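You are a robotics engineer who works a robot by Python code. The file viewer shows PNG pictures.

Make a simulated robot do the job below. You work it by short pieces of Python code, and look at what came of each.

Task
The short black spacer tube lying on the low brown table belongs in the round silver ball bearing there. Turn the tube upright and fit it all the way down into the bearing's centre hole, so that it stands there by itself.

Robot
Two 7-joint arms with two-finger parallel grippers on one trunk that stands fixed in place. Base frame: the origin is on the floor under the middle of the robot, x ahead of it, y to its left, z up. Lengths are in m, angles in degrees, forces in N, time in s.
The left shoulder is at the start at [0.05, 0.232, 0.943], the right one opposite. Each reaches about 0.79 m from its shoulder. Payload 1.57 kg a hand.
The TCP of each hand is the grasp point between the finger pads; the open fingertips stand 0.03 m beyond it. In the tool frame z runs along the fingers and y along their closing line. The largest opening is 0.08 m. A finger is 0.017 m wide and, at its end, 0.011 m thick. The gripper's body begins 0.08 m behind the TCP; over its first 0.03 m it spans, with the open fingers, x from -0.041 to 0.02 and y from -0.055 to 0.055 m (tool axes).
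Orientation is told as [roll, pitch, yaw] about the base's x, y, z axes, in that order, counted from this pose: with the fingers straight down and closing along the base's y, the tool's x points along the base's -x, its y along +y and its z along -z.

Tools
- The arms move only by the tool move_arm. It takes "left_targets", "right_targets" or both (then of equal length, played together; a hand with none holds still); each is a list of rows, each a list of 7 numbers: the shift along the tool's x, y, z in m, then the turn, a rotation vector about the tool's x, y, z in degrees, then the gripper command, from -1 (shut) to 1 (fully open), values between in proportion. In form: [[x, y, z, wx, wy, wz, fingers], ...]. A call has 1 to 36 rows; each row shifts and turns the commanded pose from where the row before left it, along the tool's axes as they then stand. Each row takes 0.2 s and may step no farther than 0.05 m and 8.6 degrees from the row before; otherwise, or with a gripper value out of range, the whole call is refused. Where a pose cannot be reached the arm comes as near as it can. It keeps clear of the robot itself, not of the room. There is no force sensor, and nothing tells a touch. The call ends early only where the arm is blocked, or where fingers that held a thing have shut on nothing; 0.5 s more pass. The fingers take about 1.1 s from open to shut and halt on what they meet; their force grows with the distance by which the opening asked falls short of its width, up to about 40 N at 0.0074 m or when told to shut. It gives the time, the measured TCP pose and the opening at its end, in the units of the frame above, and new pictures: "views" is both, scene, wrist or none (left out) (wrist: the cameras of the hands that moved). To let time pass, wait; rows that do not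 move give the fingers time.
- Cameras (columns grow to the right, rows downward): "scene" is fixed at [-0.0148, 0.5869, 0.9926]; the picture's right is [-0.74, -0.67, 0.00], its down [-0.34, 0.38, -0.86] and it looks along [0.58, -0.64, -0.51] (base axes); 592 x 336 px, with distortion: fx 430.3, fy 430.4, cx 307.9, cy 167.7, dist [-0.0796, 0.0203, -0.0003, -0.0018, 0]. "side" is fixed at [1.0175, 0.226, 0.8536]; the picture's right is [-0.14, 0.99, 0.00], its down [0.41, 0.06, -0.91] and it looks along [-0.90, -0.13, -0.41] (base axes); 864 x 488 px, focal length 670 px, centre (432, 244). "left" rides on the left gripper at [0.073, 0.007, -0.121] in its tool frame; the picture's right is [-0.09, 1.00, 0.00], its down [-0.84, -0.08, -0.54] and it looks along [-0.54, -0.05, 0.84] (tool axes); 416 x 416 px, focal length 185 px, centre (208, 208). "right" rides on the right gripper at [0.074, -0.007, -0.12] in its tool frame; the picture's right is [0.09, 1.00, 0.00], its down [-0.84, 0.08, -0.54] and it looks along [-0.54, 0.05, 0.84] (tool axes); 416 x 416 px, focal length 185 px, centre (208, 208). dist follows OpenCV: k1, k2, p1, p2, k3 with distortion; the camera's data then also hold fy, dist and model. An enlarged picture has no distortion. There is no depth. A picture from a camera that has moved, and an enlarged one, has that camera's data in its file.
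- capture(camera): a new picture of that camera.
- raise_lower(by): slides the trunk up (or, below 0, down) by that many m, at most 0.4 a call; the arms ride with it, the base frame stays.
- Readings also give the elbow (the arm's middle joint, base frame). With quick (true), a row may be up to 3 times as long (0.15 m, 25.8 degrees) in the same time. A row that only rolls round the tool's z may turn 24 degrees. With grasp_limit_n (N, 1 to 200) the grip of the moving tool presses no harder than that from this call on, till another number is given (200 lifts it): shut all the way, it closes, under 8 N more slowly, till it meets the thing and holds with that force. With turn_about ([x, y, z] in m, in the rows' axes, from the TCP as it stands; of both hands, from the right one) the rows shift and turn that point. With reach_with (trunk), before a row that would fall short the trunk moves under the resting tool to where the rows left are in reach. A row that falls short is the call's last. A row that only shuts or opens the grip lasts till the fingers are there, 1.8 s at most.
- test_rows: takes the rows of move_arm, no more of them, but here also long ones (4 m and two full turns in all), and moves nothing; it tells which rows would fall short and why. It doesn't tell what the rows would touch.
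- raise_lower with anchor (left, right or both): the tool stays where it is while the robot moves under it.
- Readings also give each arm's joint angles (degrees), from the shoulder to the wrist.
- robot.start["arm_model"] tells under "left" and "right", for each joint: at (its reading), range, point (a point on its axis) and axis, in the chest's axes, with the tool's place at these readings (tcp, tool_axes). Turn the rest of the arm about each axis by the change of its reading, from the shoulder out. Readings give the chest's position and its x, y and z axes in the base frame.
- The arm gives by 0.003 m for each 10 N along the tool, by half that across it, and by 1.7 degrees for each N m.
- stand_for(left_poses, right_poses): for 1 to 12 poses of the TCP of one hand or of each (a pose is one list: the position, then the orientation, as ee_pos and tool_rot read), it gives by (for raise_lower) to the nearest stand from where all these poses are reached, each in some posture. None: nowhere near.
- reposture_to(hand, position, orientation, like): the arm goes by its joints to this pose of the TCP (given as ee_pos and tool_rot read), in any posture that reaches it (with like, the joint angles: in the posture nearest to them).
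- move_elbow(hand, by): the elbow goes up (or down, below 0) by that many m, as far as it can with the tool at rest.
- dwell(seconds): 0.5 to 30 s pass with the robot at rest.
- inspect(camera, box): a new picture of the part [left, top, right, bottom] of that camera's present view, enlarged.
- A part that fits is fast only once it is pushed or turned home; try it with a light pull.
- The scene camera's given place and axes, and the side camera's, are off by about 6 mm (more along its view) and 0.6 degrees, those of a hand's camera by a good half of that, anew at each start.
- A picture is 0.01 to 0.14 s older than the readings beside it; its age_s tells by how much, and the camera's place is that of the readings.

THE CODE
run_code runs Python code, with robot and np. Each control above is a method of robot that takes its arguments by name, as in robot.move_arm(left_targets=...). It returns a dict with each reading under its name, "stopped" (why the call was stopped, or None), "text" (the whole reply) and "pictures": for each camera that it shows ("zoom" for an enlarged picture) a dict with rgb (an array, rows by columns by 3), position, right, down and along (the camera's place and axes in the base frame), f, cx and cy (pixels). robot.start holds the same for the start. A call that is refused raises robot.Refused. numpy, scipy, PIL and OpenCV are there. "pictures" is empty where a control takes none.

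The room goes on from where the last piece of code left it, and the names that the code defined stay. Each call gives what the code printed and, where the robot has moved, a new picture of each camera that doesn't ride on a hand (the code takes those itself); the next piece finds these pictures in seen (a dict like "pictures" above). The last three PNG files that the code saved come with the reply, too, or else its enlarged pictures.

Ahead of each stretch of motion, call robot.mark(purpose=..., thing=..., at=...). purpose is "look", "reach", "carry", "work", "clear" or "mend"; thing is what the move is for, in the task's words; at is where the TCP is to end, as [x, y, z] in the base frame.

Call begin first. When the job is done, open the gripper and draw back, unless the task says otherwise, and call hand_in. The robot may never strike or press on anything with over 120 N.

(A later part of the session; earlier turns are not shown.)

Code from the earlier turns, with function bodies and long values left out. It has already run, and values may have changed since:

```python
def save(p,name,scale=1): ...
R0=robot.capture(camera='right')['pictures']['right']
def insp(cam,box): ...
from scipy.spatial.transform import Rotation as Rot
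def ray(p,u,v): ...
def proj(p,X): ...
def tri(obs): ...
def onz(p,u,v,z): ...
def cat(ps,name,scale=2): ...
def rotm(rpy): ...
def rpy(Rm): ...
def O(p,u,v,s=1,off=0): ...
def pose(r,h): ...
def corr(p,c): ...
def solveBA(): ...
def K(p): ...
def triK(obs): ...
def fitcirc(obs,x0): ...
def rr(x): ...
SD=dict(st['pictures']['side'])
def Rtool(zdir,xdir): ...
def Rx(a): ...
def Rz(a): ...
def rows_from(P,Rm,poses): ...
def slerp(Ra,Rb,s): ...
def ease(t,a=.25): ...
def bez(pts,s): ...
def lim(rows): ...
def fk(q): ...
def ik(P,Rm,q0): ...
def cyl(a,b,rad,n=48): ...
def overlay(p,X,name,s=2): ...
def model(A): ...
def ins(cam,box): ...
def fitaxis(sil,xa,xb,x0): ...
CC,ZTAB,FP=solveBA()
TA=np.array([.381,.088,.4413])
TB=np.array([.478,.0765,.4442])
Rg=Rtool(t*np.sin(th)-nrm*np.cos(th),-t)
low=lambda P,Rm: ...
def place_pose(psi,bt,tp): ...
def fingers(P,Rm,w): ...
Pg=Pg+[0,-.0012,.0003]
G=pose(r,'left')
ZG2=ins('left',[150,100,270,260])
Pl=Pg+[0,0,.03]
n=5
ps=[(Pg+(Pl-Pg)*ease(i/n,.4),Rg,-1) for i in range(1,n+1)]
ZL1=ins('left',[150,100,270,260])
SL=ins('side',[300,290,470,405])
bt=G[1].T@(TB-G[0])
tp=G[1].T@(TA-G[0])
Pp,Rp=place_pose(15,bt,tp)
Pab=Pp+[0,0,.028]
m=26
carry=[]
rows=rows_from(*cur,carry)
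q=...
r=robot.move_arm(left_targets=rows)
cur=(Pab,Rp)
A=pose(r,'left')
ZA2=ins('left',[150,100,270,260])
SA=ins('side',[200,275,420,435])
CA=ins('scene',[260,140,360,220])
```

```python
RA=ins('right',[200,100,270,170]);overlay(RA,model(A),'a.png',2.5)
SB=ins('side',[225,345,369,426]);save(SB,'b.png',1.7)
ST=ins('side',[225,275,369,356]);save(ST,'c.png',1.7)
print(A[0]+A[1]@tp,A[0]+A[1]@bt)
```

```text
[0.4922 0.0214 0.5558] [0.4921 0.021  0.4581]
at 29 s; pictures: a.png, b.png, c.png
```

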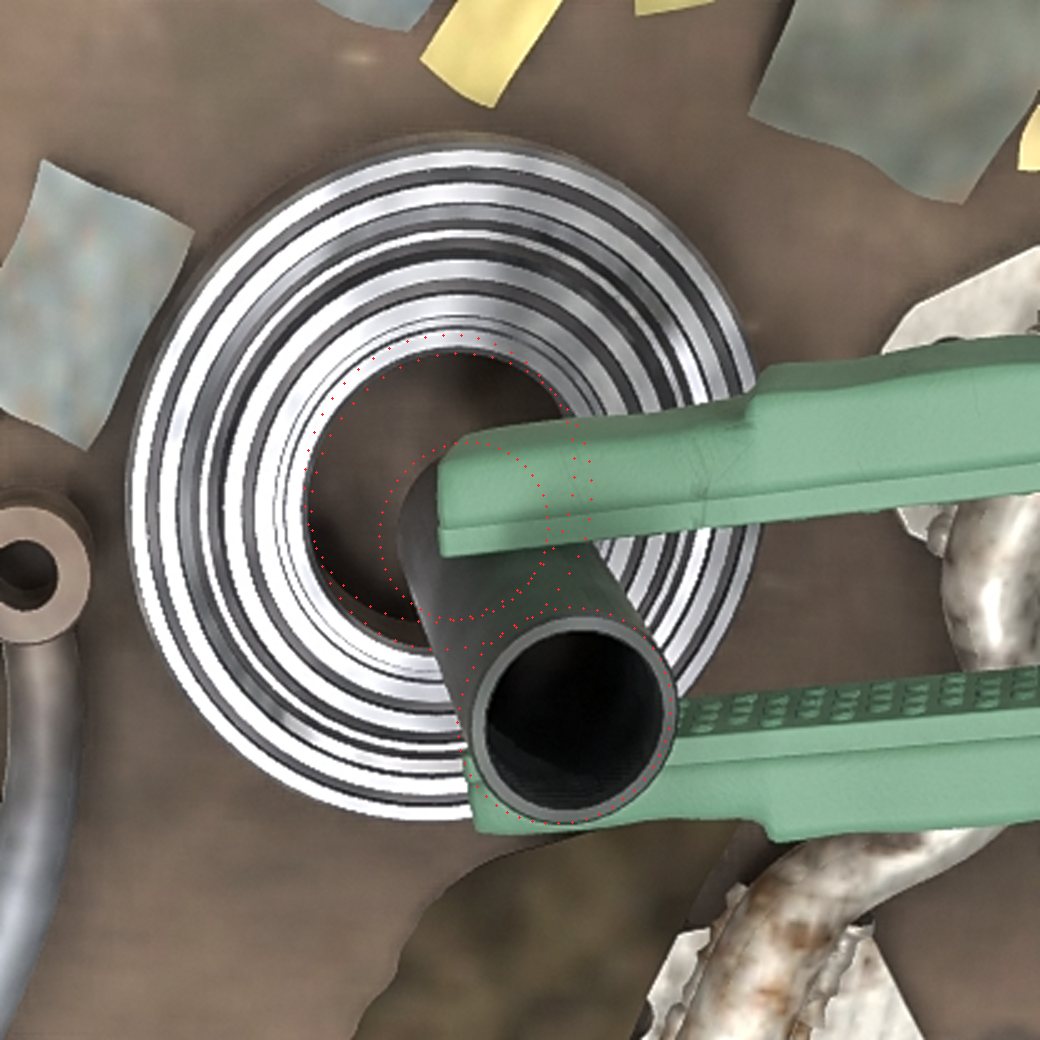

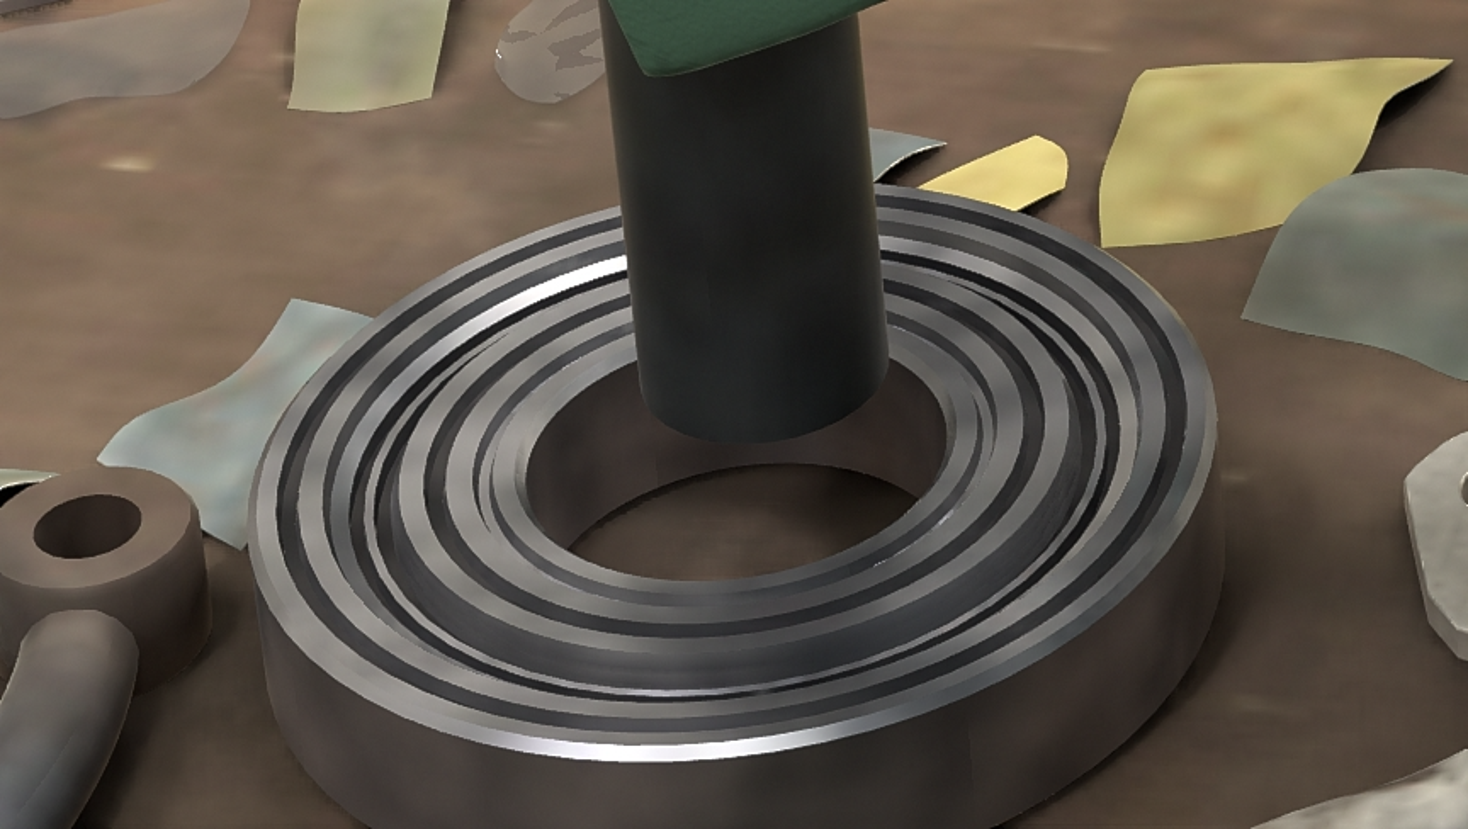

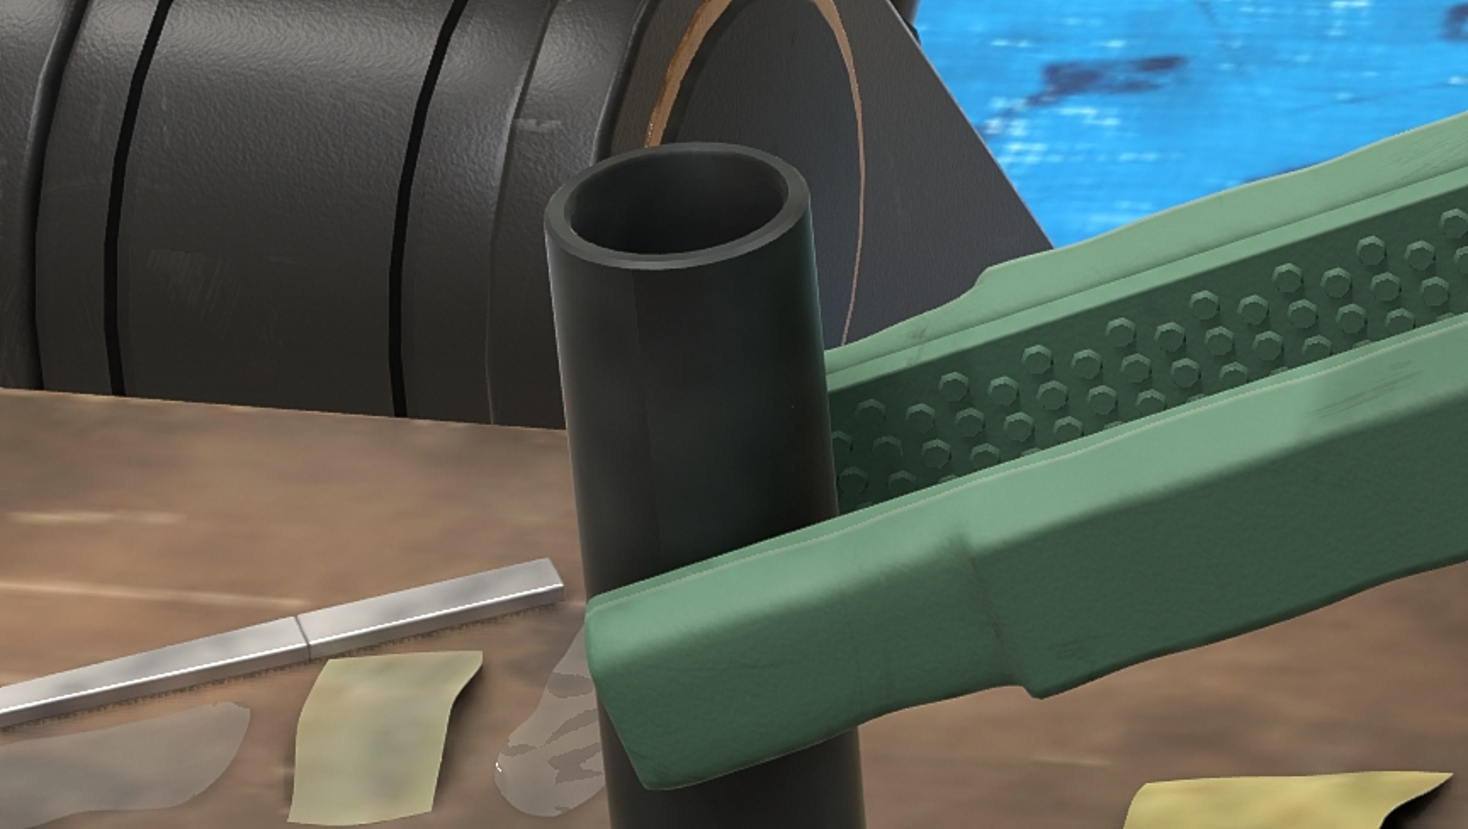

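```python
top,e=triK([O(RA,574,720,2.5),O(ST,677,205,1.7),O(CA,596,146,2.2)]);print(top,e)
bot,e=triK([O(RA,481,533,2.5),O(SB,764,372,1.7)]);print(bot,e,np.linalg.norm(top-bot))
bc,e=triK([O(RA,447,501,2.5),O(SB,737,460,1.7)]);print(bc,e)
```

```text
[0.4927 0.0228 0.5547] [0.1, 0.2, 0.2]
[0.4923 0.0237 0.4569] [0.0, 0.0] 0.09773591417439217
[0.4906 0.0197 0.445 ] [0.2, 0.2]
at 29 s; pictures: none, as the robot has not moved
```

```python
ax=(top-bot)/np.linalg.norm(top-bot)
dR=Rot.from_rotvec(np.cross(ax,[0,0,1])).as_matrix()
R2=dR@cur[1]
foot=cur[0]+cur[1]@bt
dxy=np.array([bc[0]-bot[0],bc[1]-bot[1],0]);dz=.4287-bot[2]
n=9;ps=[]
for i in range(1,n+1):
    a=ease(i/5,.4);Rm=slerp(cur[1],R2,a)
    ps.append((foot+dxy*a+[0,0,dz*ease(i/n,.4)]-Rm@bt,Rm,-1))
robot.mark(purpose='carry',thing='black spacer tube',at=[float(v) for v in ps[-1][0]])
r=robot.move_arm(left_targets=rows_from(*cur,ps));print(r['text'])
cur=ps[-1][:2];A=pose(r,'left');print(cur[0],rpy(cur[1]))
ZD=ins('left',[150,100,270,260]);RD=ins('right',[200,100,270,170]);cat([ZD,RD],'a.png')
SD2=ins('side',[190,310,410,435])
goal=cyl([bc[0],bc[1],.4292],[bc[0],bc[1],.4292+.0977],.012)
overlay(SD2,goal,'b.png',1.8)
```

```text
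time: 31.5
left_ee_pos: [0.4874, 0.0375, 0.4934]
left_tool_rot: [-0.3, 73.8, 104.7]
left_width: 0.0228
left_joint angles: [32.3, 19.7, -57.4, 46.7, -40.1, 48.6, -117.0]
left_elbow: [0.2106, 0.3154, 0.7106]
right_ee_pos: [0.4892, -0.0335, 0.749]
right_tool_rot: [0.1, 0.0, -0.1]
right_width: 0.0803
right_joint angles: [94.7, 12.7, -93.9, 75.8, -84.8, 88.3, -117.1]
right_elbow: [0.3425, -0.2783, 0.9653]
left joints allow a turn about the tool's z of: [60.0, -320.0]
trunk travel left (down, up): [-0.112, 0.33]
chest position: [-0.0004, 0.0006, 0.9431]
chest axes: [[1.0, 0.0, 0.0001], [0.0, 1.0, 0.0], [-0.0001, 0.0, 1.0]]
[0.4834 0.0375 0.4933] [ -0.4319  73.6505 104.5862]
at 31 s; pictures: scene, side, a.png, b.png
```

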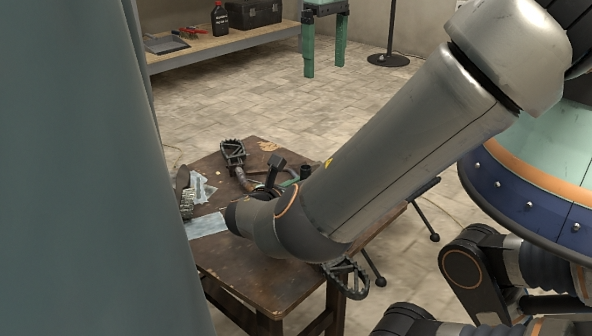

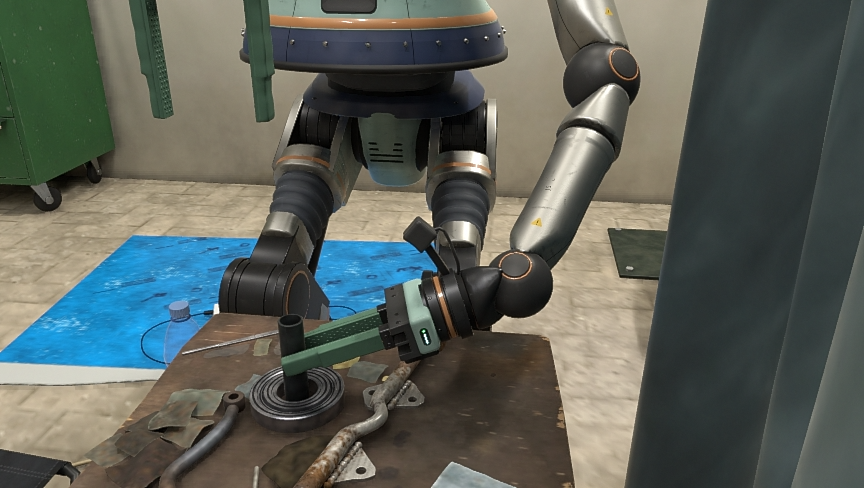

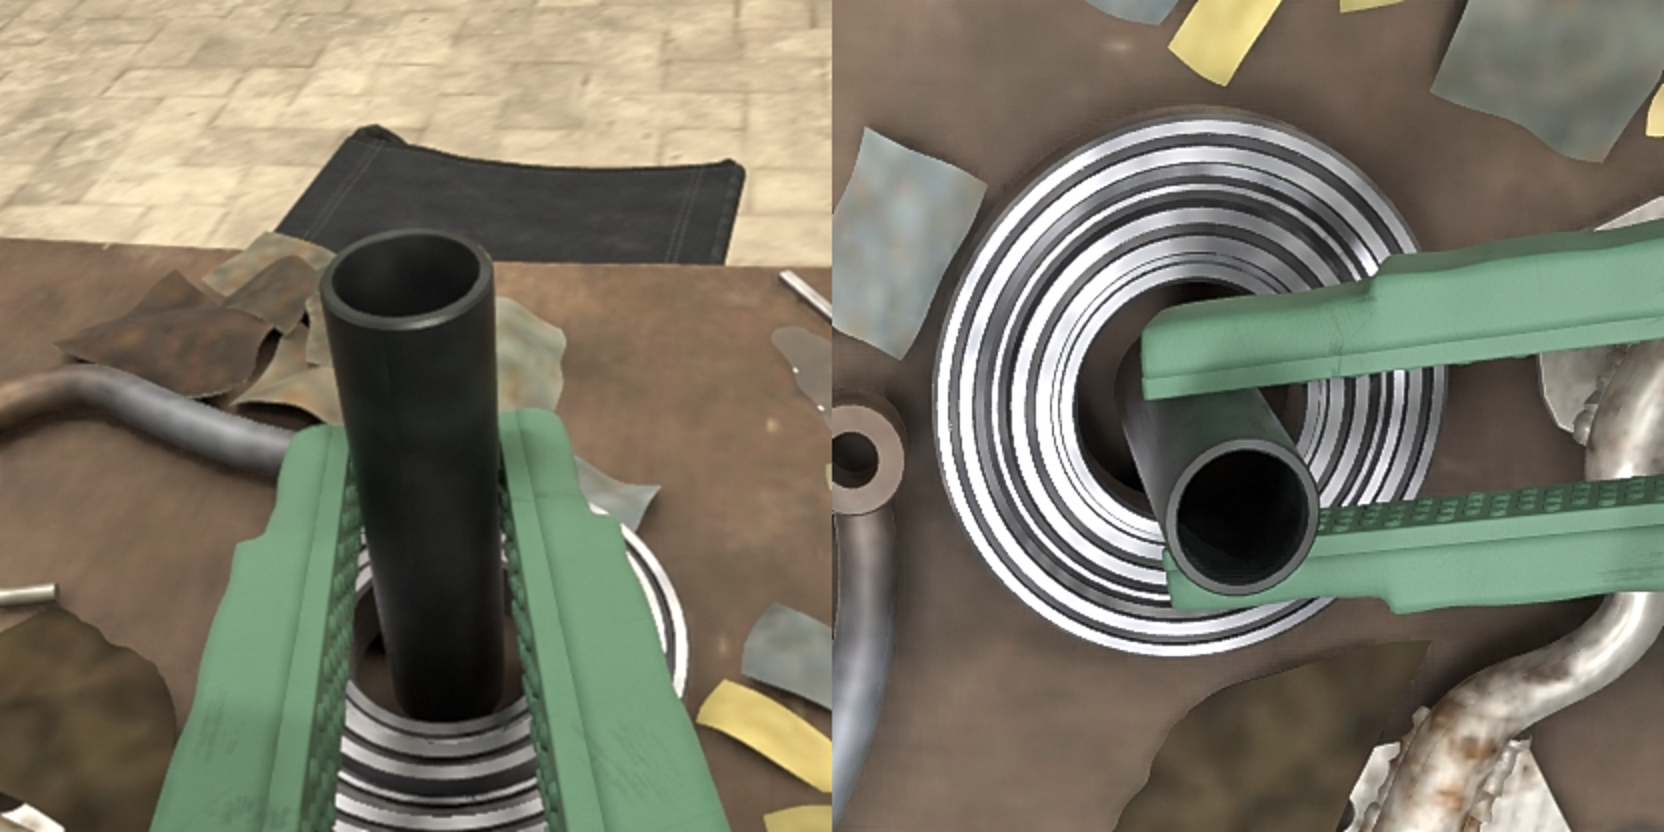

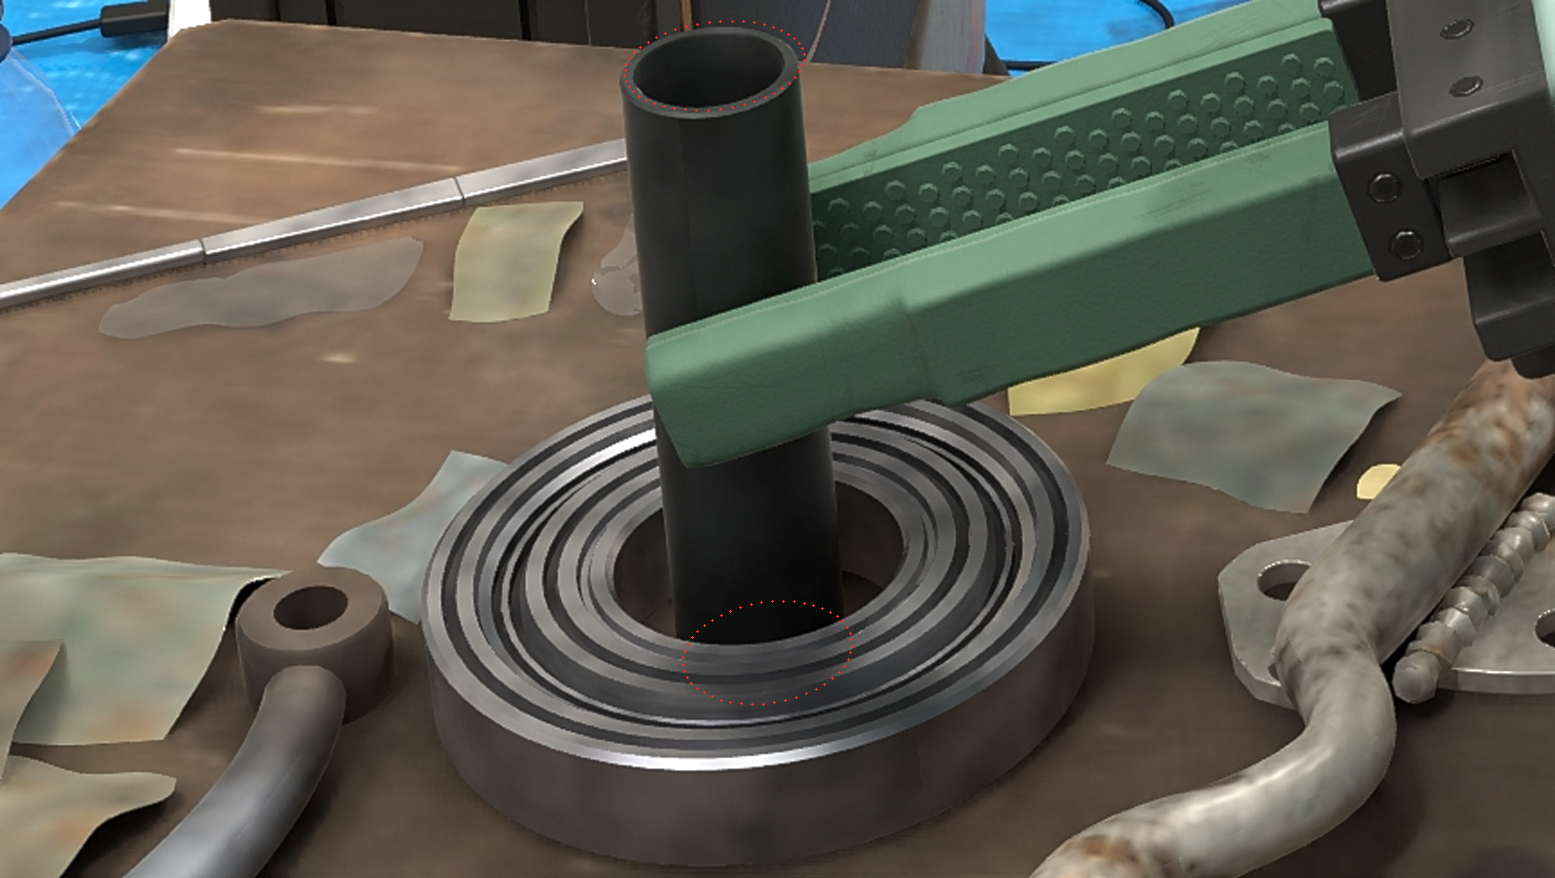

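```python
CD=ins('scene',[280,155,336,187]);save(CD,'a.png',2)
top,e=triK([O(RD,1242,517,2,832),O(SD2,711,72,1.8)]);print(top,e,'foot z',top[2]-.0977,'table',FP['m2'][2],FP['p2'][2],ZTAB)
print(onz(K(RD),(1182-832)/2,390/2,.4292))
```

```text
[0.4917 0.0194 0.5263] [0.1, 0.1] foot z 0.4285856871208157 table 0.4290215092002013 0.4296772737393948 0.4295720598321333
[0.4917 0.0203 0.4292]
at 31 s; pictures: a.png
```

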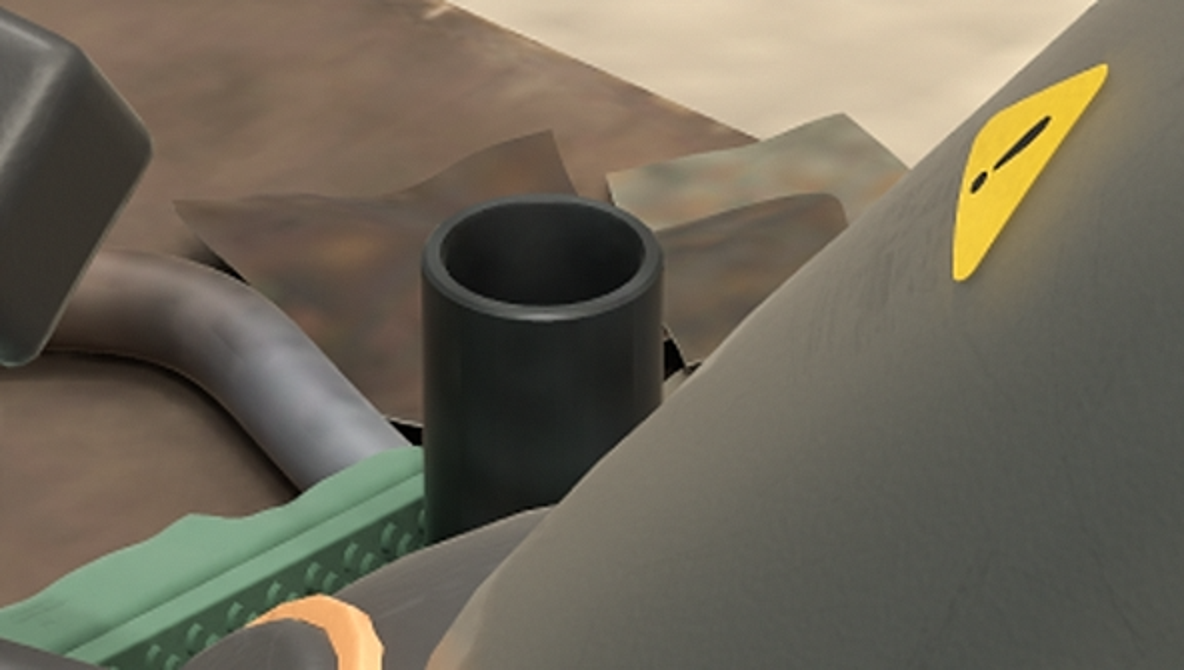

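```python
for dP,Re in (([0,.045,.075],cur[1]),([.005,.05,.08],rotm([0,62,95])),([.01,.05,.075],rotm([0,60,90]))):
    q=ik(cur[0]+dP,Re,np.array(r['left_joint angles']));pts=fk(q)[2]
    print(pts[3],pts[5],proj(K(SD),pts[3]+[0,.05,0]),proj(K(SD),pts[5]+[0,.045,0]),cur[0]+dP+Re@[.073,.007,-.121])
```

```text
[0.1957 0.3921 0.7412] [0.4312 0.2772 0.6273] [715.4403  56.1781] [620.2211 216.9505] [0.4517 0.1729 0.6724]
[0.2333 0.3911 0.7738] [0.4723 0.2722 0.6718] [728.3517  30.2269] [626.2441 185.0964] [0.4751 0.1592 0.6945]
[0.2489 0.3747 0.7768] [0.4934 0.2694 0.6732] [716.5055  28.4852] [626.0735 191.6095] [0.4864 0.1558 0.692 ]
at 31 s; pictures: none, as the robot has not moved
```

```python
P0,R0_=cur
Pe=P0+[.01,.048,.07];Re=rotm([0,60,90])
n=10
ps=[(P0,R0_,.5)]+[(bez([P0,P0-.035*R0_[:,2]+[0,0,.005],Pe],ease(i/n,.35)),slerp(R0_,Re,ease((i-2)/(n-2),.35)),.5+.5*i/n) for i in range(1,n+1)]
robot.mark(purpose='clear',thing='black spacer tube',at=[float(v) for v in Pe])
r=robot.move_arm(left_targets=rows_from(*cur,ps));print(r['text'])
cur=(Pe,Re)
RE=ins('right',[200,100,270,170]);RF=robot.capture(camera='right')['pictures']['right']
SE=ins('side',[190,310,410,435]);overlay(SE,goal,'a.png',1.8)
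cat([R0,RF],'b.png');save(RE,'c.png',2)
```

```text
time: 34.4
left_ee_pos: [0.4952, 0.0869, 0.5622]
left_tool_rot: [-0.2, 60.1, 90.0]
left_width: 0.0798
left_joint angles: [49.5, 31.8, -72.2, 59.0, -49.6, 56.6, -97.3]
left_elbow: [0.2508, 0.3703, 0.7806]
right_ee_pos: [0.4892, -0.0335, 0.7489]
right_tool_rot: [0.1, 0.0, -0.1]
right_width: 0.0803
right_joint angles: [94.7, 12.7, -94.0, 75.8, -84.8, 88.3, -117.1]
right_elbow: [0.3425, -0.2783, 0.9653]
left joints allow a turn about the tool's z of: [80.0, -300.0]
trunk travel left (down, up): [-0.112, 0.33]
chest position: [-0.0003, 0.0006, 0.9434]
chest axes: [[1.0, 0.0, 0.0], [0.0, 1.0, 0.0], [0.0, 0.0, 1.0]]
at 34 s; pictures: scene, side, a.png, b.png, c.png
```

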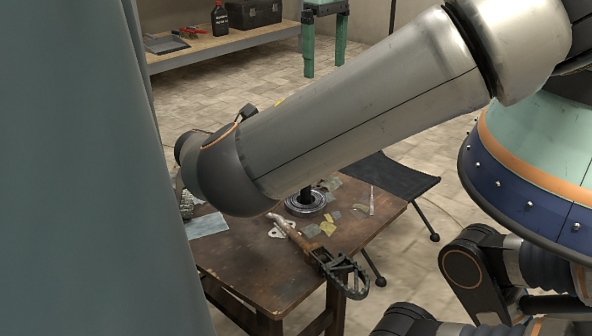

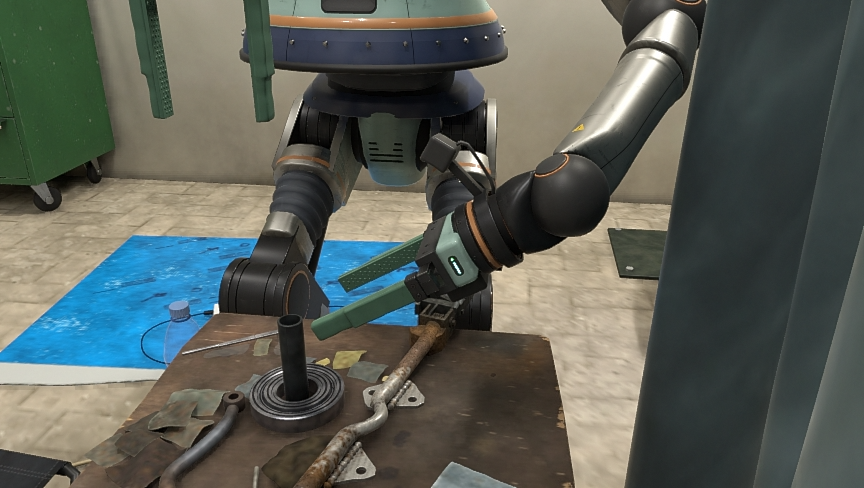

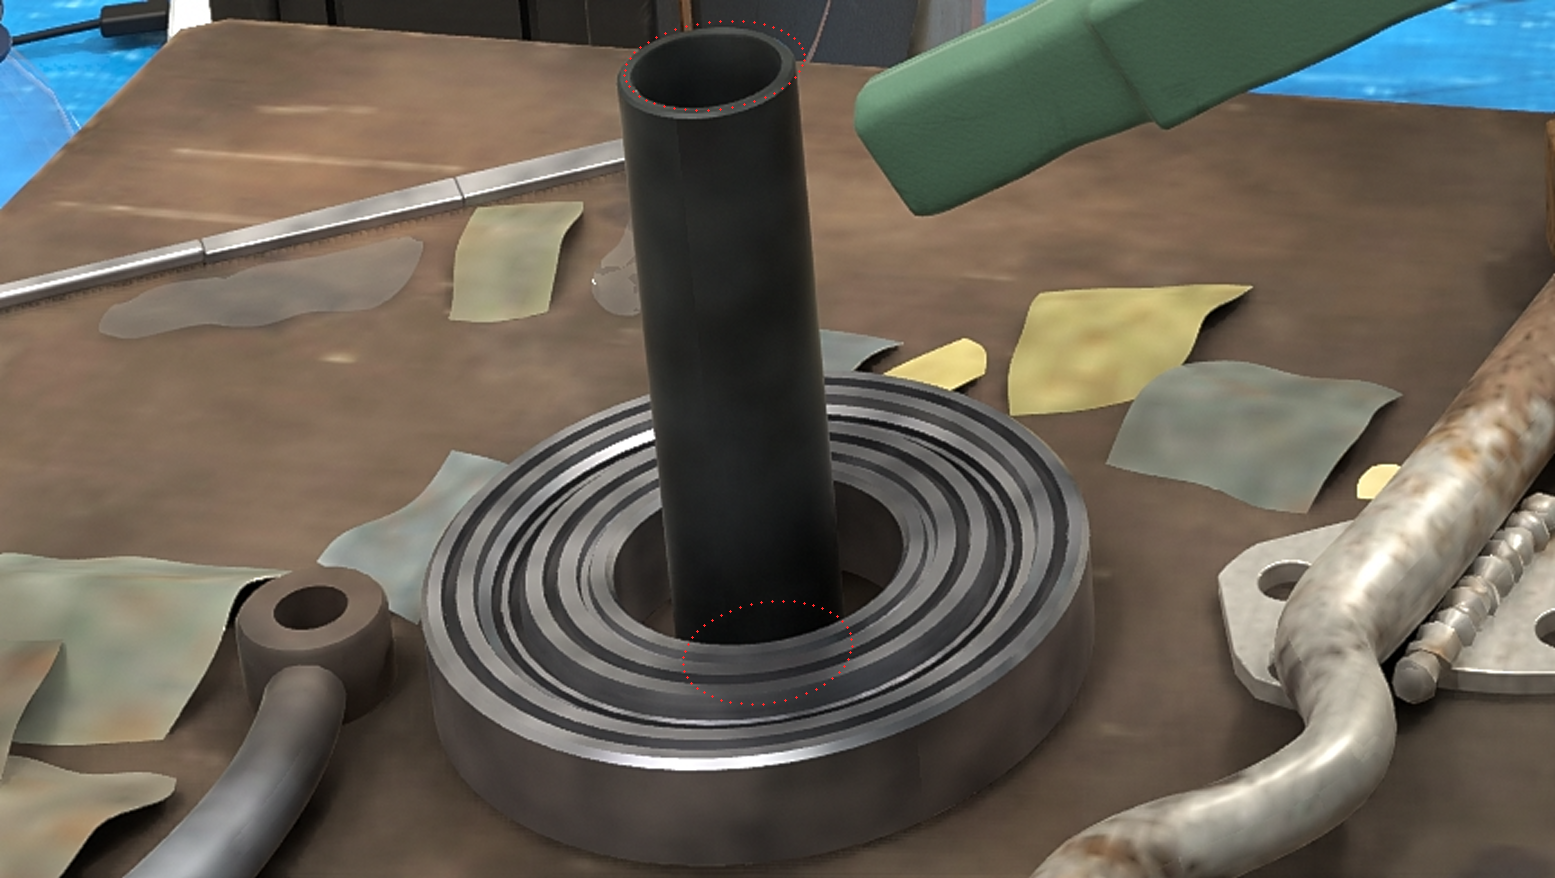

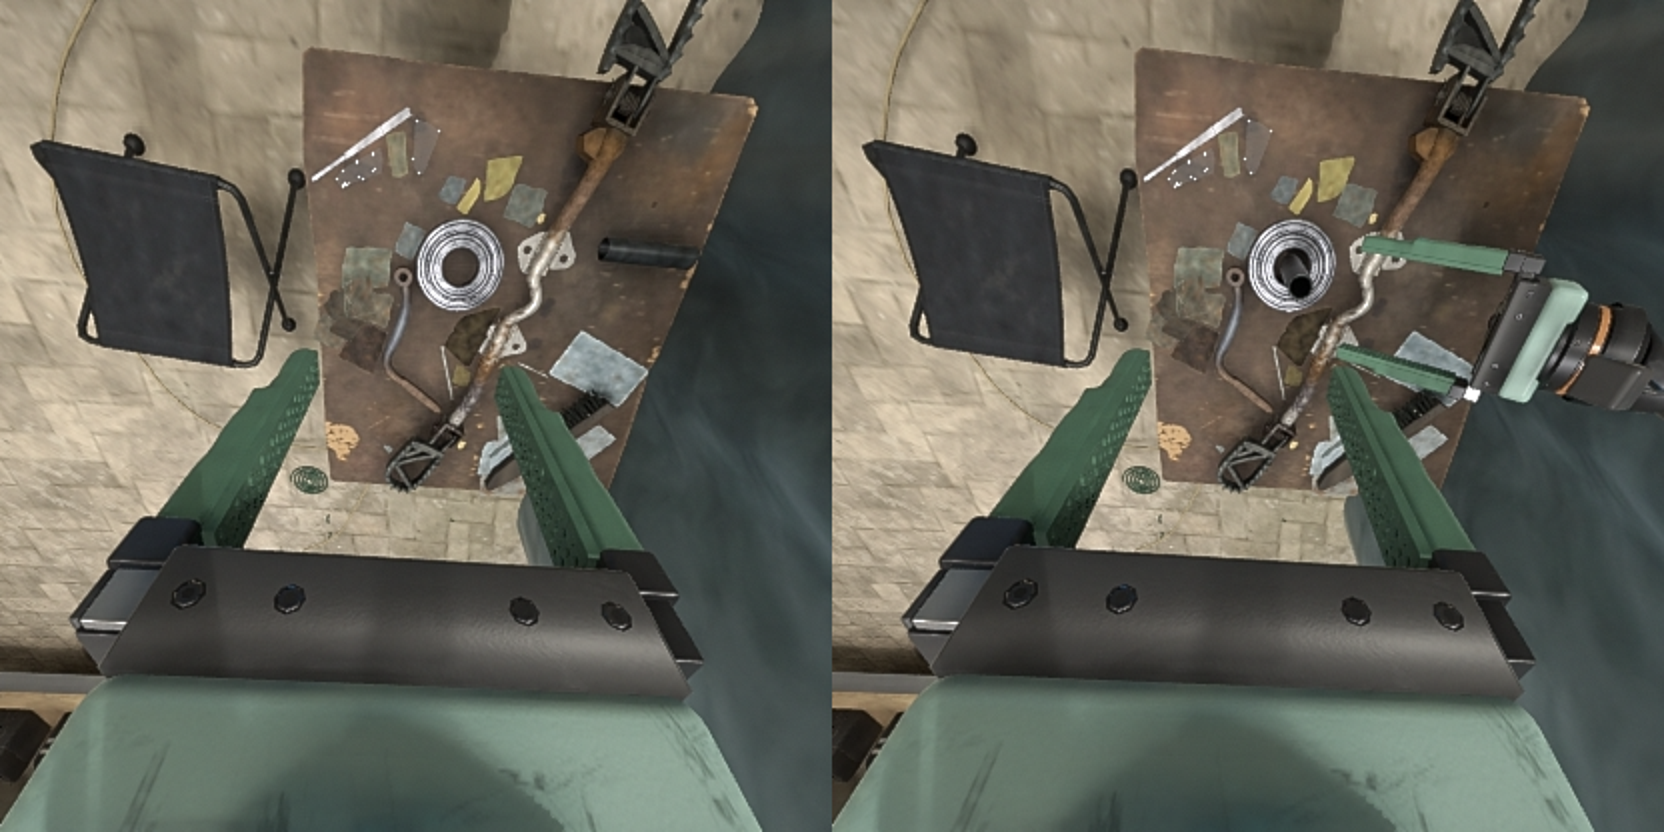

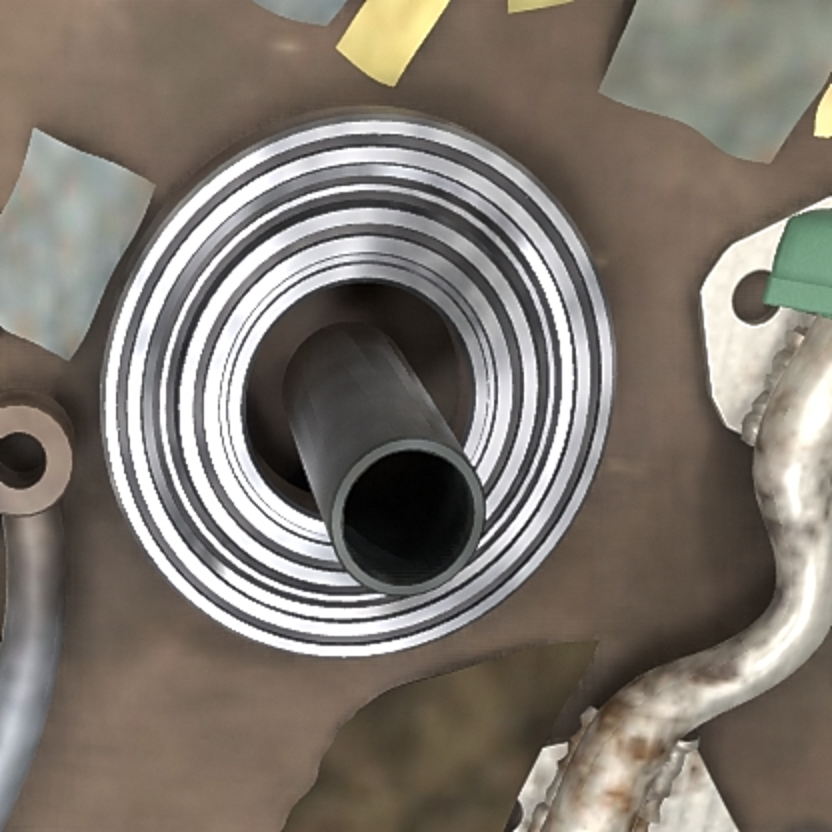

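Request:
hand_in()

```text
Handed in.
```

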